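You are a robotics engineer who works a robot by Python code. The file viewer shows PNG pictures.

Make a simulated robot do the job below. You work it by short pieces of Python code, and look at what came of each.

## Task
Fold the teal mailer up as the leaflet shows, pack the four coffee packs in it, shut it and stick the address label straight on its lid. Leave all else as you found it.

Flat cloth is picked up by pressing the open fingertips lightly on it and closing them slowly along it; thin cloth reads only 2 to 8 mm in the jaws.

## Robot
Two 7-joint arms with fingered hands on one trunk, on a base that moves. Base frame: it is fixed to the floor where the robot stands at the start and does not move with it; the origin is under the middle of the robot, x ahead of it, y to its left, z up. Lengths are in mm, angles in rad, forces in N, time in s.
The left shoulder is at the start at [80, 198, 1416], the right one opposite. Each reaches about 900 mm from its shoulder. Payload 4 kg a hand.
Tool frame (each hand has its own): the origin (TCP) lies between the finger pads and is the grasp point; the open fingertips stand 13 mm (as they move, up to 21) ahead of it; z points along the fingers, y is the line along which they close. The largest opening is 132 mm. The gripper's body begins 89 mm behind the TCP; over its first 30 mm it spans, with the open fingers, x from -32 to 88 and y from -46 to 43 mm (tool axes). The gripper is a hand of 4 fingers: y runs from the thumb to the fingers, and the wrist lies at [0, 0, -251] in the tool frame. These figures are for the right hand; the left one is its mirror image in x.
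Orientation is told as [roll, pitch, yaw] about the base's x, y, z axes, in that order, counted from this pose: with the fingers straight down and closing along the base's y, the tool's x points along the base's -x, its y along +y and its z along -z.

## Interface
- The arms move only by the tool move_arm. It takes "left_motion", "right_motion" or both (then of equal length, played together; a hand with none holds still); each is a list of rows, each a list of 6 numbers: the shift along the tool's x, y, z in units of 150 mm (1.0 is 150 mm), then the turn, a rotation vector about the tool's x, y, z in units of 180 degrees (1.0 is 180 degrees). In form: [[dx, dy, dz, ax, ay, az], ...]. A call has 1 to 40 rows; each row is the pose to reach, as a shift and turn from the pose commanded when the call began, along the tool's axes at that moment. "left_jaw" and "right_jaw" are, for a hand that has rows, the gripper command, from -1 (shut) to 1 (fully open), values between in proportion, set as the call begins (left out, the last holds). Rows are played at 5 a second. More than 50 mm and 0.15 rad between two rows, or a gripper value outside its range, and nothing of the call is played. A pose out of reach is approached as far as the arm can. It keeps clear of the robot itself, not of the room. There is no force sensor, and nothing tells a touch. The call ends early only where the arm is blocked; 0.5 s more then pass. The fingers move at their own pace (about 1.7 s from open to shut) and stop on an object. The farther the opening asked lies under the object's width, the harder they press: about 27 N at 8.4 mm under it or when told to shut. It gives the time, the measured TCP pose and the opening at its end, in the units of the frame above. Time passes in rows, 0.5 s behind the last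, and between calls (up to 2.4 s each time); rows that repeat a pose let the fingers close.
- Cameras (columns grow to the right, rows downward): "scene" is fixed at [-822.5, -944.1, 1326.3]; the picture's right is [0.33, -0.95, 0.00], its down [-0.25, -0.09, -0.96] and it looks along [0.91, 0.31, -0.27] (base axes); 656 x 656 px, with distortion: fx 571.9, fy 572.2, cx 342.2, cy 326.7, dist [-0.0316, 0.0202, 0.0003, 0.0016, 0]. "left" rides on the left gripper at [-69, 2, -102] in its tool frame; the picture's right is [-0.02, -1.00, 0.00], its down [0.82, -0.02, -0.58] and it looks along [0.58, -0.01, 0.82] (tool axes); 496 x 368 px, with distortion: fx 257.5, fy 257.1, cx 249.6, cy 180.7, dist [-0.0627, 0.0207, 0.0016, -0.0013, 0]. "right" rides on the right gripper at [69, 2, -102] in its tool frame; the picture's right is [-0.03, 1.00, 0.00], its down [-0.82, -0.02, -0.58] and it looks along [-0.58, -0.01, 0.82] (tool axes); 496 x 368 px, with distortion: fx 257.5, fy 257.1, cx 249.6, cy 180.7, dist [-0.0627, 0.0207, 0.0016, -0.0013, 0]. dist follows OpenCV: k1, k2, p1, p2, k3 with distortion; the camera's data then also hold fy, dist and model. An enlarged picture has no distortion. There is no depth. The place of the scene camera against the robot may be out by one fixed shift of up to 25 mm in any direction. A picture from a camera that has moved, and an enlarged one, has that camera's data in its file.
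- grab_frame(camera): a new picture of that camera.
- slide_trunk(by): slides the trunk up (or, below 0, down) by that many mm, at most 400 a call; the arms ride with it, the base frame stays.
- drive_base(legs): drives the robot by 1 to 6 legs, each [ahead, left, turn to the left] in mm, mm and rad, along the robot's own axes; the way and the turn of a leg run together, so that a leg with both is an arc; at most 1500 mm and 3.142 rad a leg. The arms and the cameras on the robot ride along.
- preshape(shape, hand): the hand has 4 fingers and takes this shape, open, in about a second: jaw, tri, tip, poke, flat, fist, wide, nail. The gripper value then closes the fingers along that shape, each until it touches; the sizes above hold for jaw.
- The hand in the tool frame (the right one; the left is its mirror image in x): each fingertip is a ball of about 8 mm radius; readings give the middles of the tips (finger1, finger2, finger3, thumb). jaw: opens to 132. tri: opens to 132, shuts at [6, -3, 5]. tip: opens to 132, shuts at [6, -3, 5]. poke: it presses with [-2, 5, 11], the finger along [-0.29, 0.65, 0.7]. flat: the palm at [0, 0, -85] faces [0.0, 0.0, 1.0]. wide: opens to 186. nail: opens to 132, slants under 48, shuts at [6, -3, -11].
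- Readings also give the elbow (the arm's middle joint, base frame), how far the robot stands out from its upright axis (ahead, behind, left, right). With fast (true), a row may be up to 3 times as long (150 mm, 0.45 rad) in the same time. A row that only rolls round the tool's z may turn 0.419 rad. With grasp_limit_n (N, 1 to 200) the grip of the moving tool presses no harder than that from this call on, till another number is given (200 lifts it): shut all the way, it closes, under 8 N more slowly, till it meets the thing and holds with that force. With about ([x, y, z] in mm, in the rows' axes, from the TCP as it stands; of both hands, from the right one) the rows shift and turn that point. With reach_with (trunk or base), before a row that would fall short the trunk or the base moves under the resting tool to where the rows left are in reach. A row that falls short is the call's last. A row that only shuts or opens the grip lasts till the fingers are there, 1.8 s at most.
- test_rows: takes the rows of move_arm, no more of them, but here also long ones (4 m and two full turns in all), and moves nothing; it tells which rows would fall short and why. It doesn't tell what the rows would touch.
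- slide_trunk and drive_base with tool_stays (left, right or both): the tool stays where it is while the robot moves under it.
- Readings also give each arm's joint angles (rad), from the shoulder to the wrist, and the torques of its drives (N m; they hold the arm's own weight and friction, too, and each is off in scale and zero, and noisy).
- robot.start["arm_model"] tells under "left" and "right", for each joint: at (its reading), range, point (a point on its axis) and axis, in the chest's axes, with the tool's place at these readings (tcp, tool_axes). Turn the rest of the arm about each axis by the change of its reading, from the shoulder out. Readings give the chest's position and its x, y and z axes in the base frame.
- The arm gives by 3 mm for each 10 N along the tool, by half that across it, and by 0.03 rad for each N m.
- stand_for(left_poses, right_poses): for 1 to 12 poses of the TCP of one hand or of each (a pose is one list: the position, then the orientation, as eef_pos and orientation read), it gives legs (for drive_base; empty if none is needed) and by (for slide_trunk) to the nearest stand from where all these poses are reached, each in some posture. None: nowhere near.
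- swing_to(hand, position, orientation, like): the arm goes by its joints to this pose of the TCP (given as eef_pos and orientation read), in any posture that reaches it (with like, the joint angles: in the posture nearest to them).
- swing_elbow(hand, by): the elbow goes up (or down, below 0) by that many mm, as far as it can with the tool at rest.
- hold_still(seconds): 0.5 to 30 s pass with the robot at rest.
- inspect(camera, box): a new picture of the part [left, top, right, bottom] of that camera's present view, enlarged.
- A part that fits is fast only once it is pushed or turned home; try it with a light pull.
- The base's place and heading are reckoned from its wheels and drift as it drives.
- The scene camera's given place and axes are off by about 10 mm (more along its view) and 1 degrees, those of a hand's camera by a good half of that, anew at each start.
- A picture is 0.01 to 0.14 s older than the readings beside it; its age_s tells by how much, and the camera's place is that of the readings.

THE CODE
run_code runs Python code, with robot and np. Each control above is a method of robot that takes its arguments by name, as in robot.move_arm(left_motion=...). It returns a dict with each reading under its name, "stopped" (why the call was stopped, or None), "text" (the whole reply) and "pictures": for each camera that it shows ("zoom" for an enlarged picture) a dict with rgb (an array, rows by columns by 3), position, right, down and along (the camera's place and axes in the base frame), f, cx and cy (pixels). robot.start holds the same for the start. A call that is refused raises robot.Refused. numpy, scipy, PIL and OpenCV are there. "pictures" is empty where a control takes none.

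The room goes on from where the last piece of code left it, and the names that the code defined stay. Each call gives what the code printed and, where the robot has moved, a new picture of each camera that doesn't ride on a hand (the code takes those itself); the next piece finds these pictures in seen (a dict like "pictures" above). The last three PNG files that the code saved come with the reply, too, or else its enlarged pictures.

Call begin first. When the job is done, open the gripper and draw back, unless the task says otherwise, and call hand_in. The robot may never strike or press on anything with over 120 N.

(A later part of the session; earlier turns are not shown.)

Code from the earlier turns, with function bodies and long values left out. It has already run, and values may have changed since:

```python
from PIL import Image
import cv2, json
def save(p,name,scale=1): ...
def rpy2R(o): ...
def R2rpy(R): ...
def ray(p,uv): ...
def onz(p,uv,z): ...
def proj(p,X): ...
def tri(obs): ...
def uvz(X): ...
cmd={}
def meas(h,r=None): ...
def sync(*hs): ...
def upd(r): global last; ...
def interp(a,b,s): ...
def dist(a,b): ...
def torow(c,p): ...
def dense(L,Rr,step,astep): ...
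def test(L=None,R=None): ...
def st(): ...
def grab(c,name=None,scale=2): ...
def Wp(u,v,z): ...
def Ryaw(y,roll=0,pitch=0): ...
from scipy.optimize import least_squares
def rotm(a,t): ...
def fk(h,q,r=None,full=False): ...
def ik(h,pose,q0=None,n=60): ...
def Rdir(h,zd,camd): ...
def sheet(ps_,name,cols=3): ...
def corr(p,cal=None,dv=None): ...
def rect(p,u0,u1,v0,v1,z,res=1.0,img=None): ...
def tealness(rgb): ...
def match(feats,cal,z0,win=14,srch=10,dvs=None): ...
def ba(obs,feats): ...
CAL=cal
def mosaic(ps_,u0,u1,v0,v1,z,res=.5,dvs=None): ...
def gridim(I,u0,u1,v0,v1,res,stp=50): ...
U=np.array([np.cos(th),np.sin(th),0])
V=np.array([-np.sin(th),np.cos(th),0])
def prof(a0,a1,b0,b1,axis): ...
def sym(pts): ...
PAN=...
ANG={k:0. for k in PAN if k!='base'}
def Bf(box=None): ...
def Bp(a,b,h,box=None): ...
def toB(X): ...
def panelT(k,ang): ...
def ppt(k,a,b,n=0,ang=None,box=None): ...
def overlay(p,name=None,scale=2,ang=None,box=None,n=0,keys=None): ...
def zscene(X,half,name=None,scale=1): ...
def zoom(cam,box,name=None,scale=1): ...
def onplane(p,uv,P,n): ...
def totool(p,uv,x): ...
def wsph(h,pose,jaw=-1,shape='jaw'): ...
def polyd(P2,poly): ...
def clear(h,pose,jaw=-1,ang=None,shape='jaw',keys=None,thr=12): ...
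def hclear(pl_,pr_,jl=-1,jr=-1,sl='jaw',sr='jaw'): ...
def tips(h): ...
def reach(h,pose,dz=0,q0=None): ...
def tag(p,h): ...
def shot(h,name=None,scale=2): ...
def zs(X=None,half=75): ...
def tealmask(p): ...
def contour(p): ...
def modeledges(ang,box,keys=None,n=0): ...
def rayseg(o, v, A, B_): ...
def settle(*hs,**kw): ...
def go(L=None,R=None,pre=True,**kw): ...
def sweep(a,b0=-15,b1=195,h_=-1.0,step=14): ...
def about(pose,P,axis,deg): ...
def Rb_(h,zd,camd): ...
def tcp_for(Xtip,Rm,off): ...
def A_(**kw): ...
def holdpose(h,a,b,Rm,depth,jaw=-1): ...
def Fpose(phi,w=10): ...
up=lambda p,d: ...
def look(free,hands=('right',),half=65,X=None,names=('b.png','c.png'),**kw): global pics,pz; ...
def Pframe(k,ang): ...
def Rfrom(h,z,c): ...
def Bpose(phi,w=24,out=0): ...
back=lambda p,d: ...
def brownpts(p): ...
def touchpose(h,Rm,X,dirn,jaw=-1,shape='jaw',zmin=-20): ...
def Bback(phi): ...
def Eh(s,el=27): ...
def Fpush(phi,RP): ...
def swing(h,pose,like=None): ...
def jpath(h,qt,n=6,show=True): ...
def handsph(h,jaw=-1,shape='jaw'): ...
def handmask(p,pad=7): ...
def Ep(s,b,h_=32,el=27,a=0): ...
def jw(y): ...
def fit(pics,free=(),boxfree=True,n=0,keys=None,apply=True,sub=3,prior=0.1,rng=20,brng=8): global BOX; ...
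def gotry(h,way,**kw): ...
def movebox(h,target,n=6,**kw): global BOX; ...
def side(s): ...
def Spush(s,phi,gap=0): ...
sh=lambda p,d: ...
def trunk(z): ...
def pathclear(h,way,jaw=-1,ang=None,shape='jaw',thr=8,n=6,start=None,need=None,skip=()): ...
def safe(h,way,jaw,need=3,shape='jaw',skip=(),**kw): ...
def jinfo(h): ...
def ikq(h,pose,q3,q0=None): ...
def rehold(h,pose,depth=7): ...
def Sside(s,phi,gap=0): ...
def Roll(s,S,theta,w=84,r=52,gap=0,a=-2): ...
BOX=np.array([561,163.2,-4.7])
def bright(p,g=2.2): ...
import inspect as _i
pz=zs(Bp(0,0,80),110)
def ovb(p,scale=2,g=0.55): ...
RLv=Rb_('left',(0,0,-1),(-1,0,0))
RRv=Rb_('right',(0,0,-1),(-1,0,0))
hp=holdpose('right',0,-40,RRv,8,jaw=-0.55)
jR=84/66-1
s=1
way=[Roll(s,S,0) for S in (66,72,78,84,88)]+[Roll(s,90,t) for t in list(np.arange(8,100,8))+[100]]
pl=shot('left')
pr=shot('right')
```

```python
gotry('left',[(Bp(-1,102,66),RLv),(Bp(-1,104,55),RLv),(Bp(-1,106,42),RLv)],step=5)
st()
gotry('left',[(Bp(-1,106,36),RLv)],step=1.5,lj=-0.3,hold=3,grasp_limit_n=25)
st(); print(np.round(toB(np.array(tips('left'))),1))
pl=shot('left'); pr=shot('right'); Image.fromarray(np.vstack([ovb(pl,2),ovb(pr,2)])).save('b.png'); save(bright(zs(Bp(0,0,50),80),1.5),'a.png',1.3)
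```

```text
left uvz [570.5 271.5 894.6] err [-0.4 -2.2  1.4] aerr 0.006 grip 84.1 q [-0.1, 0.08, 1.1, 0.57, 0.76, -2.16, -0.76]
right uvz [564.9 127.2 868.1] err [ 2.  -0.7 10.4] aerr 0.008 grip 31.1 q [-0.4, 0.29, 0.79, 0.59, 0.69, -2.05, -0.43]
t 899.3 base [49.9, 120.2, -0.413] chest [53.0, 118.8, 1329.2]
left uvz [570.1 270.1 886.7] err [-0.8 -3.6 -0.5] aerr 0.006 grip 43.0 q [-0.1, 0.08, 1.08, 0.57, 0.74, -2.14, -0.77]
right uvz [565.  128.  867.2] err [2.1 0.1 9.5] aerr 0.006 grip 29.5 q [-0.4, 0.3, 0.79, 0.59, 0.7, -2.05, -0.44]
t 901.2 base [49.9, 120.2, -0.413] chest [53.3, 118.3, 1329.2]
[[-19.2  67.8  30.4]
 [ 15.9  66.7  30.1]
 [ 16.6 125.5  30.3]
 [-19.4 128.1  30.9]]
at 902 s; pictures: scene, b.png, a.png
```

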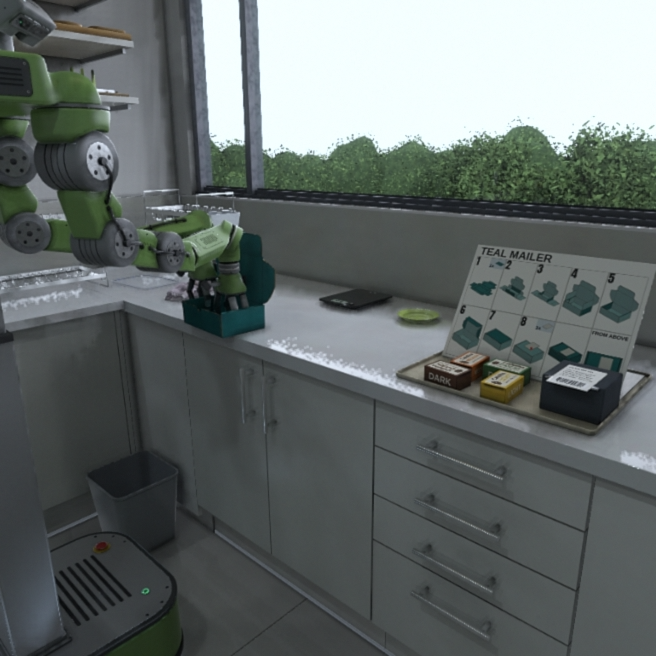

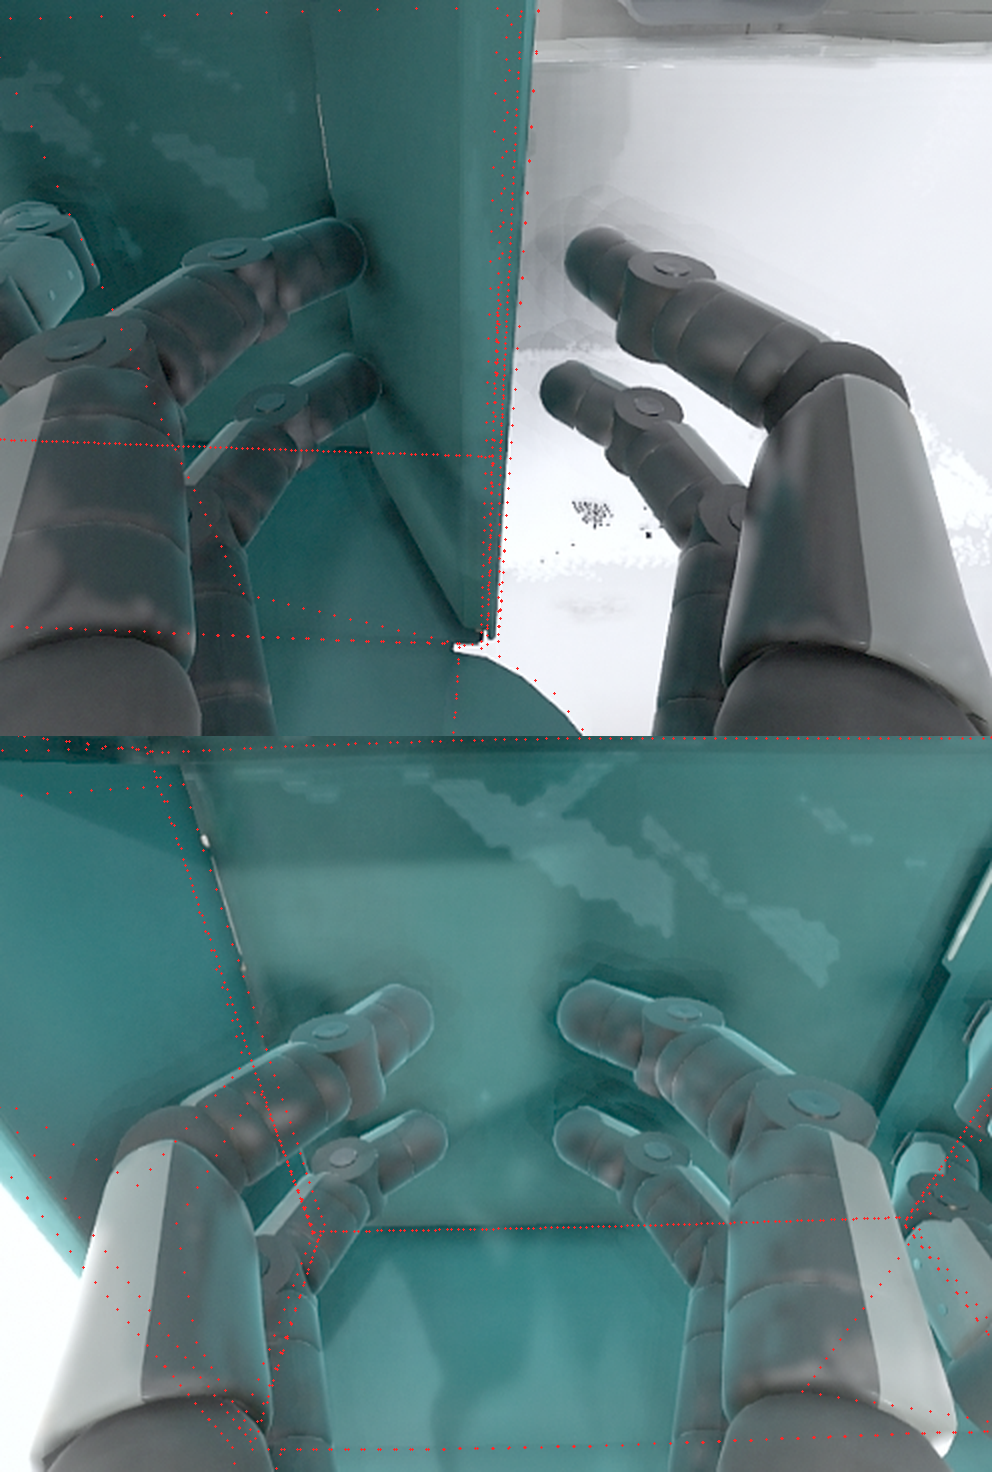

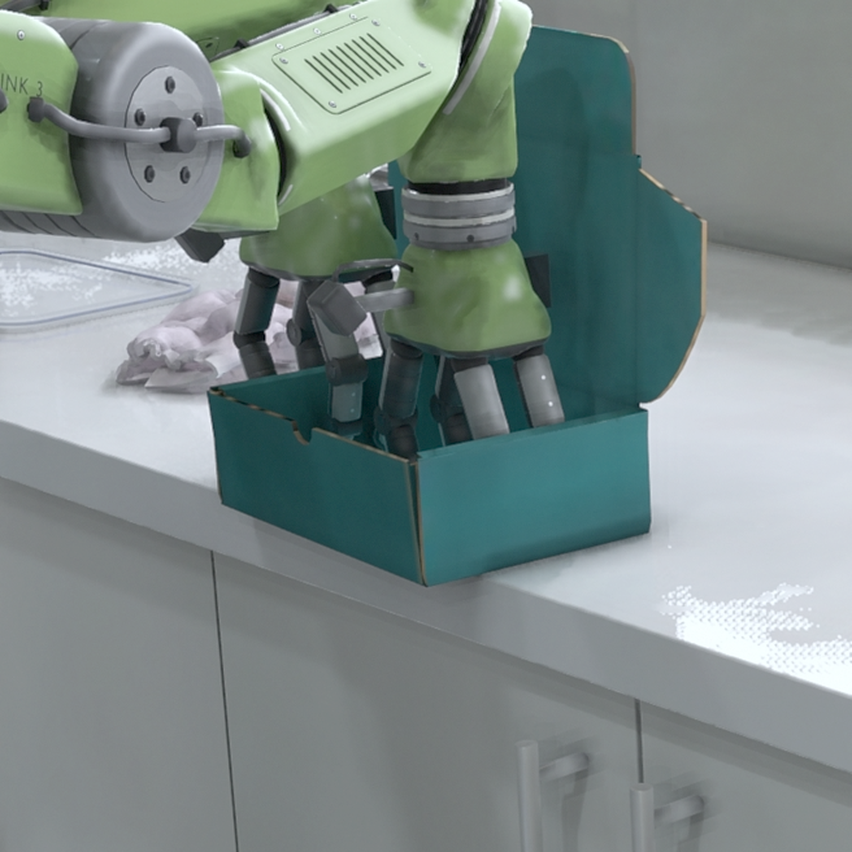

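```python
gotry('left',[(Bp(-1,106,30),RLv)],step=1.0,lj=-1,hold=10,grasp_limit_n=25)
st(); print(np.round(toB(np.array(tips('left'))),1))
gotry('left',[(Bp(-1,106,30),RLv)],lj=-1,hold=12,grasp_limit_n=200)
st(); print(np.round(toB(np.array(tips('left'))),1))
ANG.update(TL=90,IL=90)
pl=shot('left'); pr=shot('right'); Image.fromarray(np.vstack([ovb(pl,2),ovb(pr,2)])).save('b.png'); save(bright(zs(Bp(0,0,50),80),1.5),'a.png',1.3)
```

```text
left uvz [569.4 274.4 877.8] err [-1.5  0.7 -3.4] aerr 0.007 grip 11.2 q [-0.1, 0.08, 1.06, 0.57, 0.73, -2.12, -0.78]
right uvz [565.9 127.7 866.5] err [ 2.9 -0.2  8.8] aerr 0.005 grip 30.0 q [-0.4, 0.3, 0.79, 0.59, 0.69, -2.06, -0.43]
t 905.4 base [49.9, 120.2, -0.411] chest [53.8, 120.6, 1330.7]
[[-20.5  90.   23.9]
 [ 15.7  89.9  24.5]
 [ 15.1 108.8  24.9]
 [-19.9 109.9  24.5]]
left uvz [569.4 274.4 877.7] err [-1.5  0.7 -3.5] aerr 0.006 grip 11.2 q [-0.1, 0.08, 1.06, 0.57, 0.73, -2.12, -0.79]
right uvz [566.3 128.9 867.8] err [ 3.4  1.  10.1] aerr 0.011 grip 29.6 q [-0.4, 0.29, 0.8, 0.6, 0.69, -2.05, -0.44]
t 908.5 base [49.9, 120.2, -0.411] chest [53.3, 120.8, 1330.7]
[[-20.5  90.   23.8]
 [ 15.7  89.9  24.4]
 [ 15.2 108.8  24.8]
 [-19.9 109.9  24.4]]
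at 909 s; pictures: scene, b.png, a.png
```

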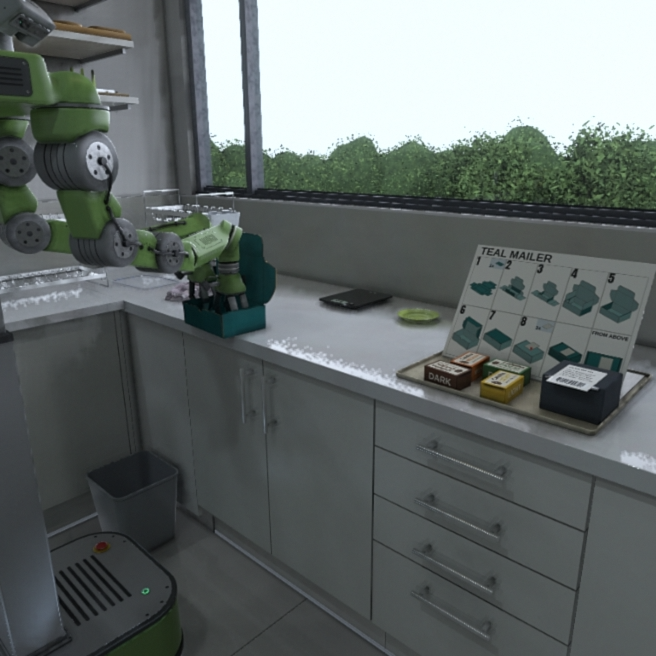

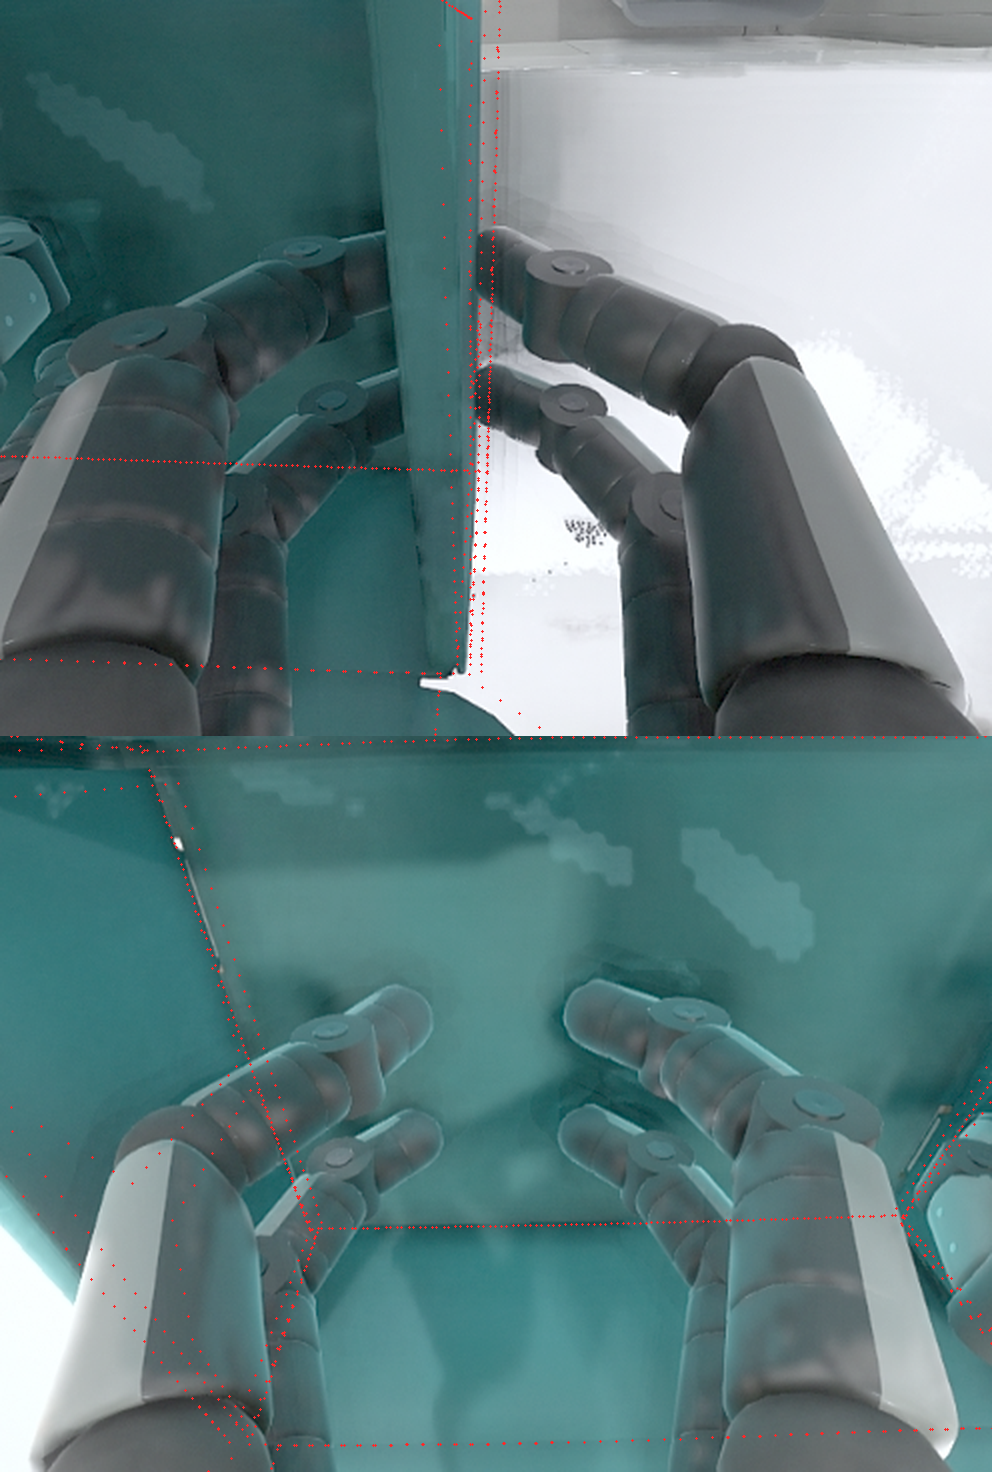

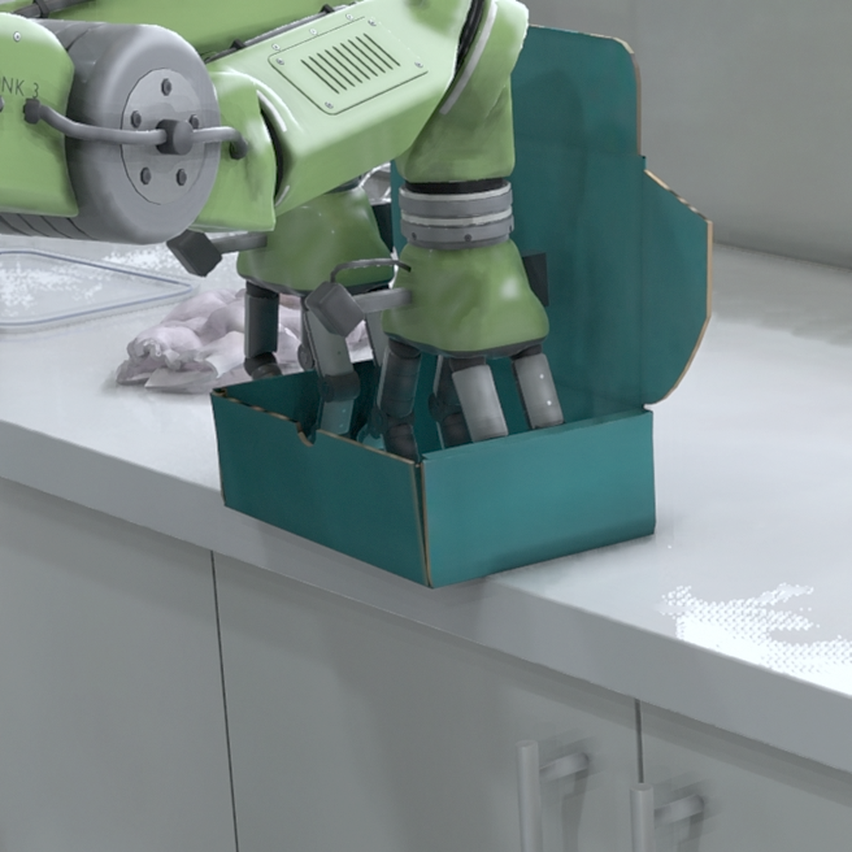

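```python
gotry('left',[cmd['left']],hold=39)
gotry('left',[(Bp(-1,101,30),RLv)],step=1,lj=0.1,hold=6)
gotry('left',[(Bp(-1,101,110),RLv)],step=10)
sync('right'); gotry('right',up(cmd['right'],20),step=8); gotry('right',[(Bp(-1,-45,110),RRv)],step=15); 
gotry('right',[(Bp(-1,-70,140),RRv)],step=15,rj=0.6); gotry('left',[(Bp(-1,90,140),RLv)],step=15,lj=0.6,hold=3)
ANG.update(SL=90,TL=90,IL=90,SR=90,TR=90,IR=90)
look(('F','B','SL','SR'),hands=('right','left'),half=80,names=None,rng=6)
Image.fromarray(np.vstack([ovb(pics[0],2),ovb(pics[1],2)])).save('b.png'); save(bright(pz,1.5),'a.png',1.3)
```

```text
fit box [572.8 166.5  -3.5] {'F': 80.8, 'B': 89.4, 'SL': 96.0, 'SR': 84.9} med 1.60 inl 0.56
at 927 s; pictures: scene, b.png, a.png
```

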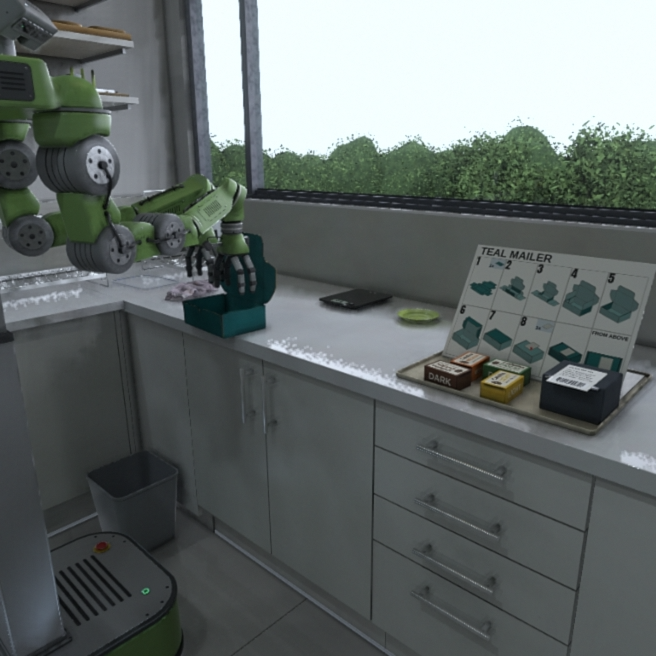

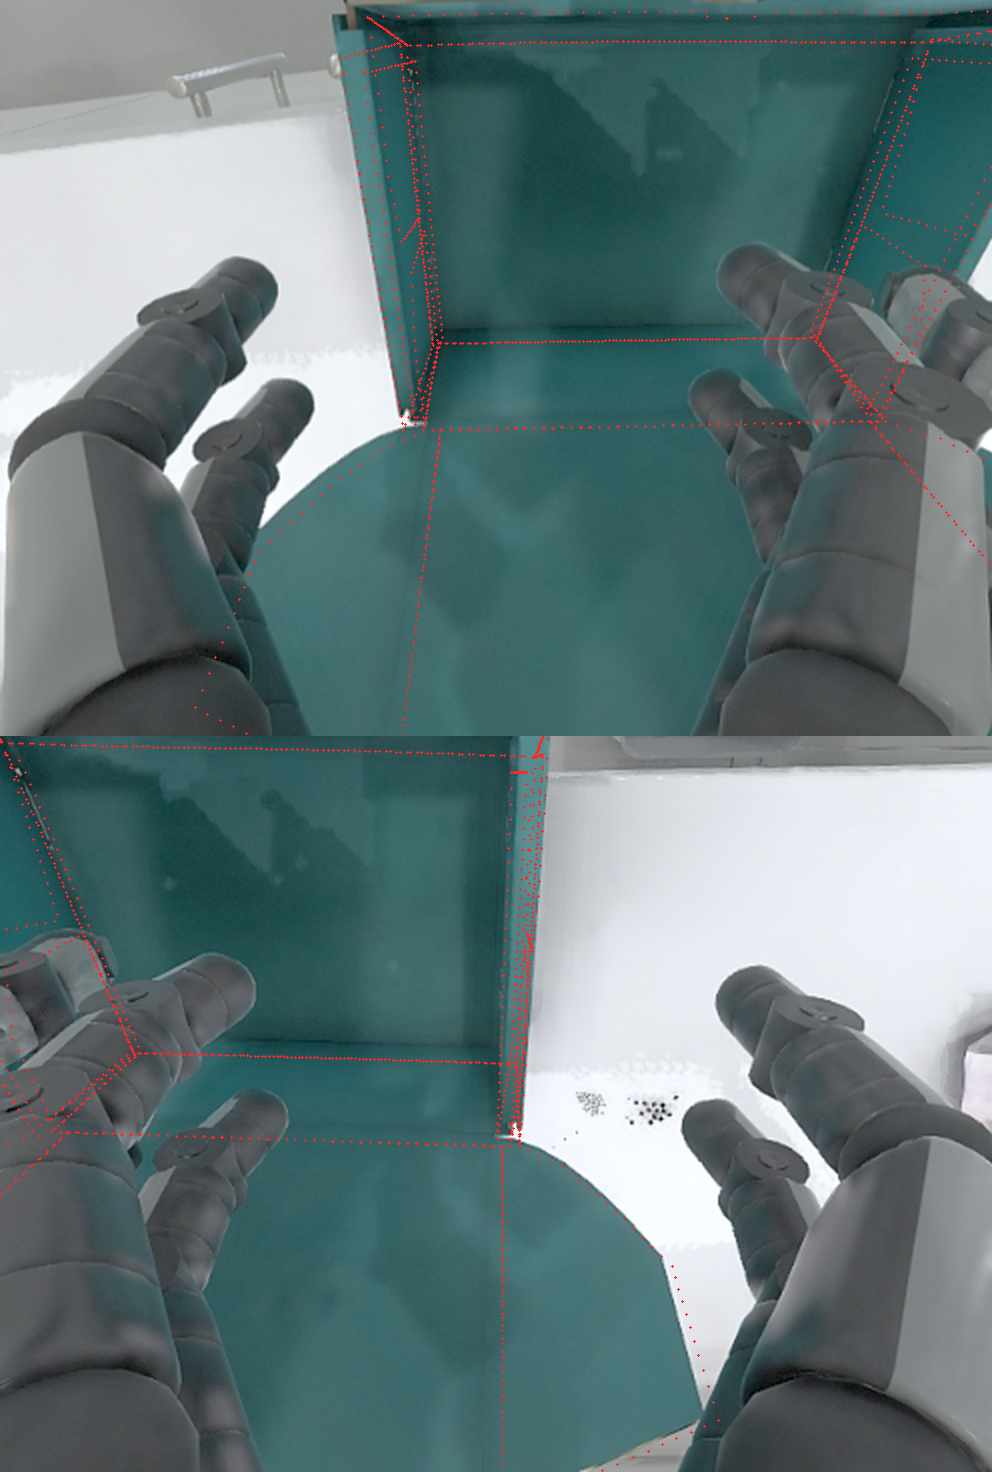

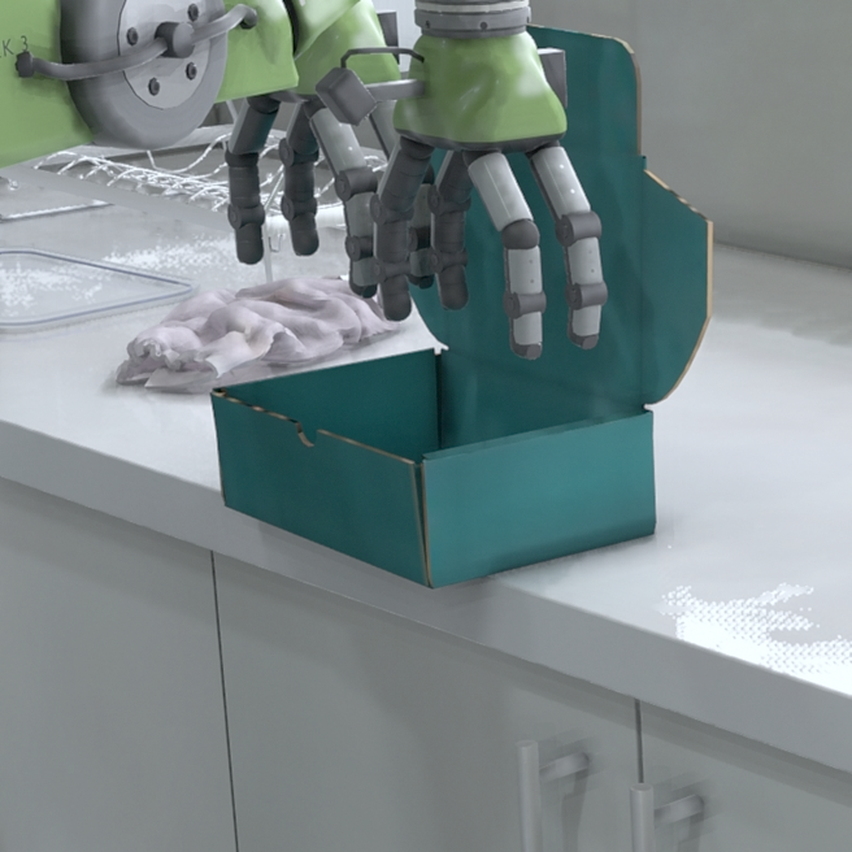

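```python
print('hand gap',hclear(cmd['left'],cmd['right'],0.6,0.6))
go(L=(Bp(-10,125,150),RLv),R=(Bp(-10,-125,150),RRv),step=15)
import time
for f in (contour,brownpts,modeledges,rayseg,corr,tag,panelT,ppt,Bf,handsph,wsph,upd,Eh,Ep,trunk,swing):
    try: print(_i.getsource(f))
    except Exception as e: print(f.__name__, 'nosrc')
for k in PAN: print(k,PAN[k][:3],np.round(PAN[k][3],1).tolist())
print(CAL)
print(robot.hold_still(seconds=0.5)['text'])
```

```text
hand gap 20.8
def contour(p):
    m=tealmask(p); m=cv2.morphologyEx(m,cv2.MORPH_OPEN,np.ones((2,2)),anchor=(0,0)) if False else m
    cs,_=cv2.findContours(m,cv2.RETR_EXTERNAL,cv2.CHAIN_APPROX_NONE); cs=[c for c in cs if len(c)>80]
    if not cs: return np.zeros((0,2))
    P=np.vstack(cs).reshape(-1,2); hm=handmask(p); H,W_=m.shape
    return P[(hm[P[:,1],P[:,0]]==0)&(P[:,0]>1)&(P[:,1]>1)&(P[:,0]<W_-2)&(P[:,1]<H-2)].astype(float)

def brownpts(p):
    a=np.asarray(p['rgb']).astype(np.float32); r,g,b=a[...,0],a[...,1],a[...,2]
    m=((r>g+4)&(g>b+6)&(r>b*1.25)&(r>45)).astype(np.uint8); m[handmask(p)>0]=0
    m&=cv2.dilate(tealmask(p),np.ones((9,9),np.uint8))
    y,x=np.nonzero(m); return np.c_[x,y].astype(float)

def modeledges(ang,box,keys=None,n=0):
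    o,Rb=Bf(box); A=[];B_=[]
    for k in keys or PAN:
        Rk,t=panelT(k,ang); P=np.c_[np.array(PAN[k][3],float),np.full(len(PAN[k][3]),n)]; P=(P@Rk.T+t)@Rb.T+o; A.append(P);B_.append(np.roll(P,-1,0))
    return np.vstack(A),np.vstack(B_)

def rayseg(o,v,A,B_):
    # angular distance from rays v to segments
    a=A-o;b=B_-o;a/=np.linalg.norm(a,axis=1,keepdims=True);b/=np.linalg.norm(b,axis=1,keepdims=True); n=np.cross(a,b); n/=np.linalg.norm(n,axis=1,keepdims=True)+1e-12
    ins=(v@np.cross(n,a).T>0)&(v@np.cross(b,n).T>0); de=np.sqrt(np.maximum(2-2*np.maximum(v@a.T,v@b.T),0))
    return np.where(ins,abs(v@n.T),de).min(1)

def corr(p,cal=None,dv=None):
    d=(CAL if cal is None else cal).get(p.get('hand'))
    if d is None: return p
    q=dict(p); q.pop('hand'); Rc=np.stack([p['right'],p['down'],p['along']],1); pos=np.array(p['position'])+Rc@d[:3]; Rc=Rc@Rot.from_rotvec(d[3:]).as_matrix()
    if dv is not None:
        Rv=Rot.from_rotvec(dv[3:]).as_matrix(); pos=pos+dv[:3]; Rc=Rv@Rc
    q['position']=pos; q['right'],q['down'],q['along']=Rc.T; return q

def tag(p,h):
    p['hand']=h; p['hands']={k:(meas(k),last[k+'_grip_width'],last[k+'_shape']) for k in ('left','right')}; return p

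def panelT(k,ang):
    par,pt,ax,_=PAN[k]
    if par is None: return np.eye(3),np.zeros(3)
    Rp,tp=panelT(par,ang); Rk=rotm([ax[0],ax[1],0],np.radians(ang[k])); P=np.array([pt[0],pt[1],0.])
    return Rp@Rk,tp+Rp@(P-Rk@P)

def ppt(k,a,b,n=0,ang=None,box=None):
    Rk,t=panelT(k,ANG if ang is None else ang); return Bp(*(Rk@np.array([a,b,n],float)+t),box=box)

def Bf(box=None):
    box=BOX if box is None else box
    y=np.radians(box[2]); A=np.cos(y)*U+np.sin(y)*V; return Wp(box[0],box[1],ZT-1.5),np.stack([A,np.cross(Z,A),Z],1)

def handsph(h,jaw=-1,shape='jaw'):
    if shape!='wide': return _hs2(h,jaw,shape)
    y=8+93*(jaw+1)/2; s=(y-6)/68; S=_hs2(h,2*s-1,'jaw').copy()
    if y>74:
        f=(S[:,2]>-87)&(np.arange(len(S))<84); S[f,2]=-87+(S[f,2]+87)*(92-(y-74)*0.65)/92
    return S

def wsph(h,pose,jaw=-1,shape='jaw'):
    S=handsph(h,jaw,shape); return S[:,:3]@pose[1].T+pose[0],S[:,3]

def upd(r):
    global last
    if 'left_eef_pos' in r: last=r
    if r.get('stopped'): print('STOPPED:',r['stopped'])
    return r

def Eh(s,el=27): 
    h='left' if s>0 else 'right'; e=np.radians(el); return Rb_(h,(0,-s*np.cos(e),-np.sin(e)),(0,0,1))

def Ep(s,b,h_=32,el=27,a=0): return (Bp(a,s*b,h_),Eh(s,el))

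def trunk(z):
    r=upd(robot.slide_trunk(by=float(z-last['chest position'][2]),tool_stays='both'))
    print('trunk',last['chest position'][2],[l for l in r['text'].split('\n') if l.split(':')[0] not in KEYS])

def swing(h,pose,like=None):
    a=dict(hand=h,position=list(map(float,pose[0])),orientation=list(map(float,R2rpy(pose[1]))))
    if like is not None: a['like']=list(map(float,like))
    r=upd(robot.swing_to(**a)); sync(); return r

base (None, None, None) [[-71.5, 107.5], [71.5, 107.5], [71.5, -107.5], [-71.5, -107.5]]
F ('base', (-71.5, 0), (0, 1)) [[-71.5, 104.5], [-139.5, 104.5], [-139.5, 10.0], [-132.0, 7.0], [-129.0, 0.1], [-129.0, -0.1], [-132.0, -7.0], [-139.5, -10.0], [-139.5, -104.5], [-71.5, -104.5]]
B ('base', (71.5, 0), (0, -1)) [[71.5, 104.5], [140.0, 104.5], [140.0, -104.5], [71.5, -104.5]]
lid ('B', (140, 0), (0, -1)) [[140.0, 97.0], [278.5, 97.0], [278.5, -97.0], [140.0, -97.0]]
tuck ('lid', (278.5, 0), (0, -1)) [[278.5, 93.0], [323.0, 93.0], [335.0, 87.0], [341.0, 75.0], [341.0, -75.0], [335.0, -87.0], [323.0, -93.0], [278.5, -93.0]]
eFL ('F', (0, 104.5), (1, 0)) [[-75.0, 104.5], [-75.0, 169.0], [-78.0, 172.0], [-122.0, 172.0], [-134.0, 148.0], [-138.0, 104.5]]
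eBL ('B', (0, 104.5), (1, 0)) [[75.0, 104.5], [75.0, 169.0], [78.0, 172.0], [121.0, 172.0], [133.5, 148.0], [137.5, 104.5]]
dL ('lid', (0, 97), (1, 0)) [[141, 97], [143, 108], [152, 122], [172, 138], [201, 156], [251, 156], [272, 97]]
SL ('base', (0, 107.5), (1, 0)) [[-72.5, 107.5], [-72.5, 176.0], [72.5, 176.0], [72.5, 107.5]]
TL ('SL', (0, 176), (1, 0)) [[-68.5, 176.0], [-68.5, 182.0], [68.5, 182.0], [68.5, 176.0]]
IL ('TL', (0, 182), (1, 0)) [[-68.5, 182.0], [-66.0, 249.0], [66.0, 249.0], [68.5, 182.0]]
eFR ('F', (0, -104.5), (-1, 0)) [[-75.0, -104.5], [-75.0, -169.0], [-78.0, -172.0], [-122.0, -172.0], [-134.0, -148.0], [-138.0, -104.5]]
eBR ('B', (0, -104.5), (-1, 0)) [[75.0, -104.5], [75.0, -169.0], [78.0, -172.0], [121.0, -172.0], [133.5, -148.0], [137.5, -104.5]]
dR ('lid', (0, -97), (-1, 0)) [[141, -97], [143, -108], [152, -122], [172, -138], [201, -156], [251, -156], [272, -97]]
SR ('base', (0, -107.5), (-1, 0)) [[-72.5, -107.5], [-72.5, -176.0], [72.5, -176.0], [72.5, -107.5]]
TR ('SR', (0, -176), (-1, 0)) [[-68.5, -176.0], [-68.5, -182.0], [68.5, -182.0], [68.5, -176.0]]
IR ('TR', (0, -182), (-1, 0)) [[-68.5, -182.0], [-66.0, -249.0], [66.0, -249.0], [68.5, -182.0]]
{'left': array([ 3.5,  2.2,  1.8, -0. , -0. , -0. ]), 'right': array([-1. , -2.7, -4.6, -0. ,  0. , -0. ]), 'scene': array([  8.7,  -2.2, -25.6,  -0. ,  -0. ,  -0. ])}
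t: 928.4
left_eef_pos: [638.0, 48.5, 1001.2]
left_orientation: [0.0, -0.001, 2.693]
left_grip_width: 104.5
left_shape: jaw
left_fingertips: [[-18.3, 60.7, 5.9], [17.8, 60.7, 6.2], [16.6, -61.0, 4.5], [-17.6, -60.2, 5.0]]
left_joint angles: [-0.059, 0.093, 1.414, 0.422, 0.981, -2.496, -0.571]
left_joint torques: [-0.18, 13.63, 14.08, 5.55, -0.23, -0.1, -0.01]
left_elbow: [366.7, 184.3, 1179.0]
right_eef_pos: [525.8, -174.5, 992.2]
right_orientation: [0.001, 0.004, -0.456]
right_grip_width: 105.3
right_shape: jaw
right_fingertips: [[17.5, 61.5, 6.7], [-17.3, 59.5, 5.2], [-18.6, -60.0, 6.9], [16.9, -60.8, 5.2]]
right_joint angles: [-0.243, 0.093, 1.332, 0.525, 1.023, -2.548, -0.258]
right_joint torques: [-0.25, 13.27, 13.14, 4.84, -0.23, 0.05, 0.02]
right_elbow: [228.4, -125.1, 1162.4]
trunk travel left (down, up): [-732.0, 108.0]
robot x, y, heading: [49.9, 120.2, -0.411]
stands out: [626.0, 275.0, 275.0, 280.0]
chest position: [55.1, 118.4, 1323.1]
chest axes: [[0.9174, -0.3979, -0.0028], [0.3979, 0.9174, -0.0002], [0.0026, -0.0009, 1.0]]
at 928 s; pictures: scene
```

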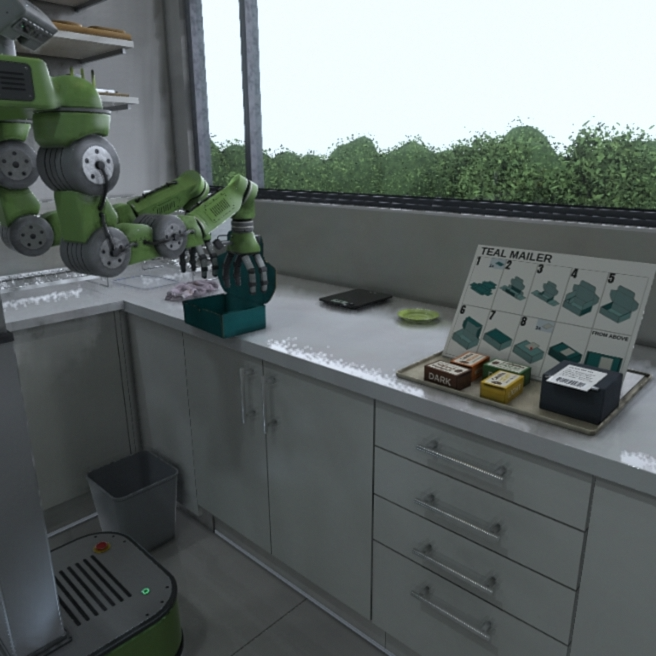

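```python
DRIFT=np.zeros(3)  # scene-camera shift (u,v,yaw deg) for odometry drift
def corr2(p,dr=None):
    q=corr(p)
    if p.get('hand')=='scene':
        dr=DRIFT if dr is None else dr; q=dict(q); Rv=rotm([0,0,1],np.radians(dr[2])); c=Wp(600,130,0)
        q['position']=c+Rv@(np.array(q['position'])-c)+dr[0]*U+dr[1]*V
        for k in ('right','down','along'): q[k]=Rv@np.array(q[k])
    return q
def locsegs(k,L=12):
    P=np.array(PAN[k][3],float); A=[];B_=[]
    for n in (1.5,-1.5):
        for i in range(len(P)):
            a,b=P[i],P[(i+1)%len(P)]; m=max(1,int(np.linalg.norm(a-b)/L)); S=np.c_[np.linspace(a,b,m+1),np.full(m+1,n)]; A+=list(S[:-1]); B_+=list(S[1:])
    return np.array(A),np.array(B_)
LS={k:locsegs(k) for k in PAN}
def wsegs(ang,box):
    o,Rb=Bf(box); A=[];B_=[]
    for k in PAN:
        Rk,t=panelT(k,ang); A.append((LS[k][0]@Rk.T+t)@Rb.T+o); B_.append((LS[k][1]@Rk.T+t)@Rb.T+o)
    return np.vstack(A),np.vstack(B_)
def hitany(o,D,ang,box):
    """do rays from o along D hit any board?"""
    ob,Rb=Bf(box); hit=np.zeros(len(D),bool)
    for k in PAN:
        Rk,t=panelT(k,ang); ol=Rk.T@(Rb.T@(o-ob)-t); Dl=D@Rb@Rk; path=np.array(PAN[k][3],float)
        for n in (1.5,0,-1.5):
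            s=(n-ol[2])/np.where(abs(Dl[:,2])<1e-9,1e-9,Dl[:,2]); X=ol[:2]+s[:,None]*Dl[:,:2]
            hit|=(s>0)&(polyd(X,path)<=1e-6)
    return hit
def silsel(q,ang,box,eps=0.7):
    A,B_=wsegs(ang,box); M=(A+B_)/2; o=np.array(q['position']); D=M-o; n=np.cross(A-o,B_-o); n/=np.linalg.norm(n,axis=1,keepdims=True)+1e-12
    return ~(hitany(o,D+eps*n,ang,box)&hitany(o,D-eps*n,ang,box))&(D@q['along']>0.4*np.linalg.norm(D,axis=1))
def silpts(p):
    m=tealmask(p).copy(); b=brownpts(p).astype(int)
    if len(b): m[b[:,1],b[:,0]]=1
    m=cv2.morphologyEx(m,cv2.MORPH_CLOSE,np.ones((3,3),np.uint8))
    cs,_=cv2.findContours(m,cv2.RETR_EXTERNAL,cv2.CHAIN_APPROX_NONE); cs=[c for c in cs if len(c)>120]
    if not cs: return np.zeros((0,2))
    P=np.vstack(cs).reshape(-1,2); hm=handmask(p); H,W_=m.shape
    return P[(hm[P[:,1],P[:,0]]==0)&(P[:,0]>1)&(P[:,1]>1)&(P[:,0]<W_-2)&(P[:,1]<H-2)].astype(float)
def fit2(ps,free=(),boxfree=True,drift=False,rng=20,brng=10,prior=0.1,apply=True,sub=3):
    global BOX,DRIFT
    PT=[silpts(p)[::sub] for p in ps]; nf=len(free)
    x0=np.r_[BOX,[ANG[k] for k in free],DRIFT]; x=np.zeros(len(x0)); lim=np.r_[[brng]*3,[rng]*nf,[brng]*3]
    def un(d):
        y=x0+d; ang=dict(ANG); ang.update(zip(free,y[3:3+nf])); return ang,(y[:3] if boxfree else BOX),(y[-3:] if drift else DRIFT)
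    for fs in (5,2.5,1.2,1.0):
        ang,box,dr=un(x); sel=[silsel(corr2(p,dr),ang,box) for p in ps]
        def res(x):
            ang,box,dr=un(x); A,B_=wsegs(ang,box); out=[]
            for p,P,s_ in zip(ps,PT,sel):
                if len(P)==0 or s_.sum()==0: continue
                q=corr2(p,dr); w=max(140,np.linalg.norm(q['position']-Bp(0,0,60)))*(0.7 if p['hand']=='scene' else 1)
                out.append(rayseg(*ray(q,P),A[s_],B_[s_])*w)
            return np.concatenate(out+[x*prior])
        s=least_squares(res,x,loss='cauchy',f_scale=fs,max_nfev=12,bounds=(-lim,lim)); x=s.x
    ang,box,dr=un(x); r_=s.fun[:-len(x)]
    print('fit2 box',np.round(box,1),{k:round(float(ang[k]),1) for k in free},'drift',np.round(dr,1),'med %.2f inl %.2f'%(np.median(r_),np.mean(r_<1.5)))
    if apply: BOX=np.array(box); ANG.update(ang); DRIFT=np.array(dr)
def ov2(p,scale=2,g=0.6,pts=False):
    q=corr2(p); I=(255*(np.asarray(p['rgb'])/255.)**g).astype(np.uint8); I=np.array(Image.fromarray(I).resize((int(I.shape[1]*scale),int(I.shape[0]*scale)),Image.LANCZOS))
    A,B_=wsegs(ANG,BOX); s_=silsel(q,ANG,BOX); S=np.vstack([A[s_],(A[s_]*2+B_[s_])/3,(A[s_]+2*B_[s_])/3]); d=S-q['position']; S=S[d@q['along']>0.55*np.linalg.norm(d,axis=1)]
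    if len(S):
        for x,y in (proj(q,S)+.5)*scale-.5:
            if abs(x)<5000 and abs(y)<5000: cv2.circle(I,(int(round(x)),int(round(y))),1,(255,40,40),-1)
    if pts:
        for x,y in (silpts(p)[::4]+.5)*scale-.5: cv2.circle(I,(int(round(x)),int(round(y))),1,(255,255,0),-1)
    return I
def look2(free=(),hands=('right','left'),half=80,X=None,pts=False,**kw):
    global pz,pics
    pz=zs(Bp(20,0,100) if X is None else X,half); pics=[shot(h) for h in hands]; fit2([pz]+pics,free=free,**kw)
    Image.fromarray(ov2(pz,1.3,0.75,pts)).save('a.png')
    if pics: Image.fromarray(np.vstack([ov2(p,2,0.6,pts) for p in pics])).save('b.png')
BOX=np.array([565.,164.5,-3.5]); ANG.update(F=85.5,B=87.5,SL=90,SR=90,lid=0)
t0=time.time(); look2(('F','B','lid','SL','SR'),pts=True,rng=8); print(time.time()-t0)
```

```text
fit2 box [564.4 161.6  -3.5] {'F': 93.5, 'B': 86.9, 'lid': 2.1, 'SL': 92.5, 'SR': 98.0} drift [0. 0. 0.] med 3.60 inl 0.39
7.479901075363159
at 928 s; pictures: a.png, b.png
```

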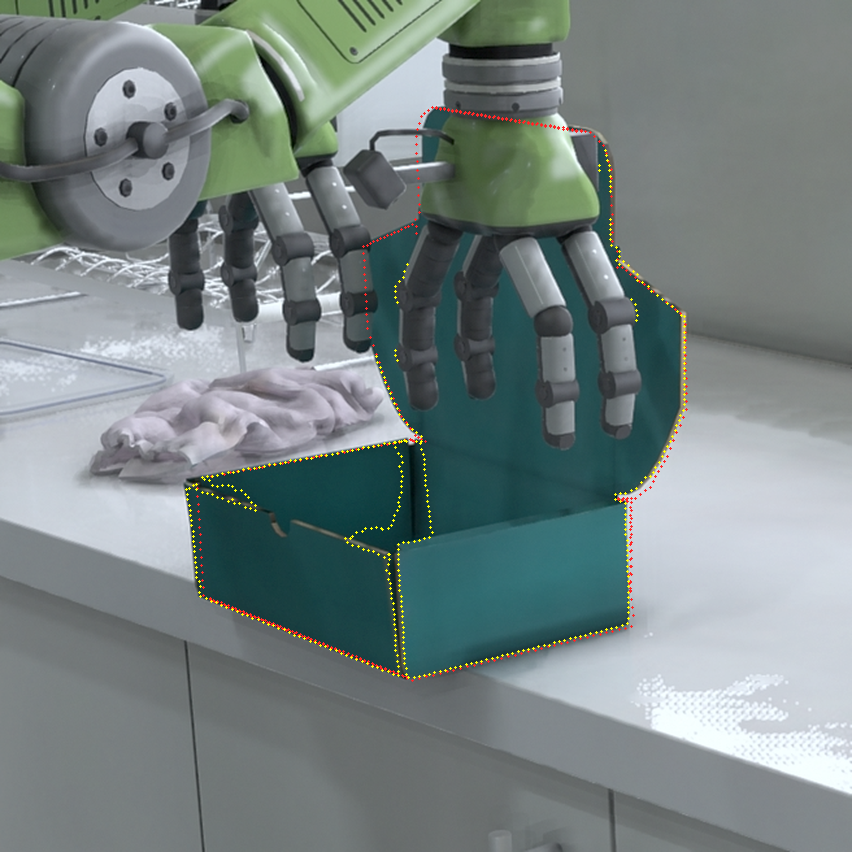

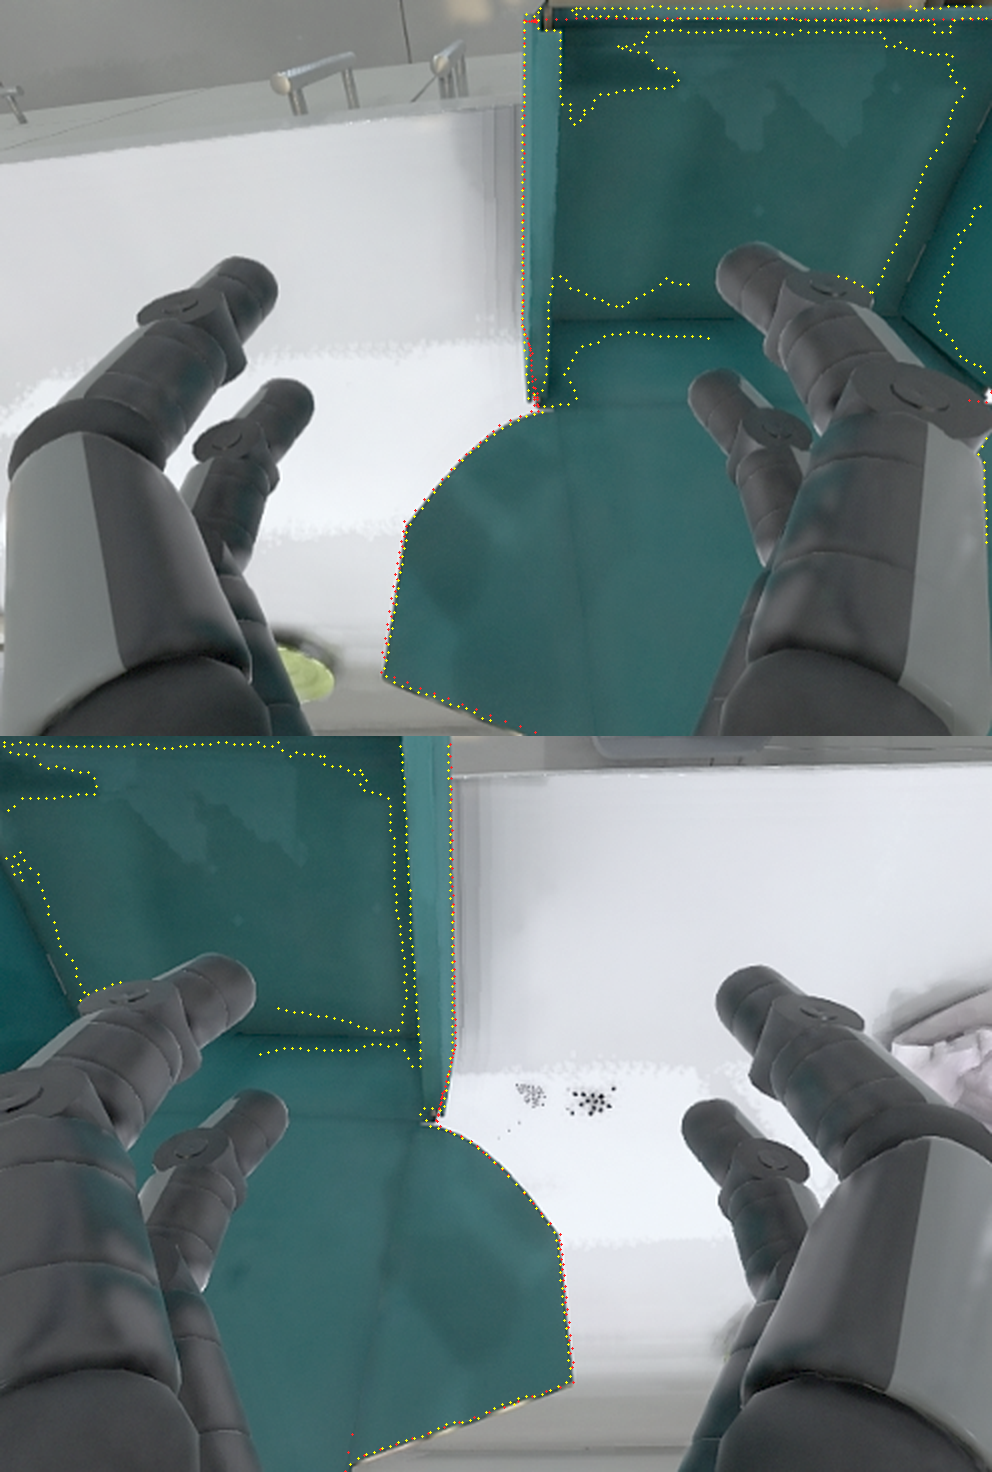

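```python
def tealmask(p):
    a=cv2.GaussianBlur(np.asarray(p['rgb']).astype(np.float32),(0,0),0.7); r,g,b=a[...,0],a[...,1],a[...,2]
    return ((g-r>np.maximum(4,0.28*g))&(b>0.72*g)&(b<1.4*g)).astype(np.uint8)
BOX=np.array([565.,164.5,-3.5]); ANG.update(F=85.5,B=87.5,SL=90,SR=90,lid=0)
fit2([pz]+pics,free=('F','B','lid'),rng=8)
Image.fromarray(ov2(pz,1.3,0.75,True)).save('a.png'); Image.fromarray(np.vstack([ov2(p,2,0.6,True) for p in pics])).save('b.png')
```

```text
fit2 box [561.2 161.7  -3.5] {'F': 89.1, 'B': 84.0, 'lid': 4.8} drift [0. 0. 0.] med 0.66 inl 0.80
at 928 s; pictures: a.png, b.png
```

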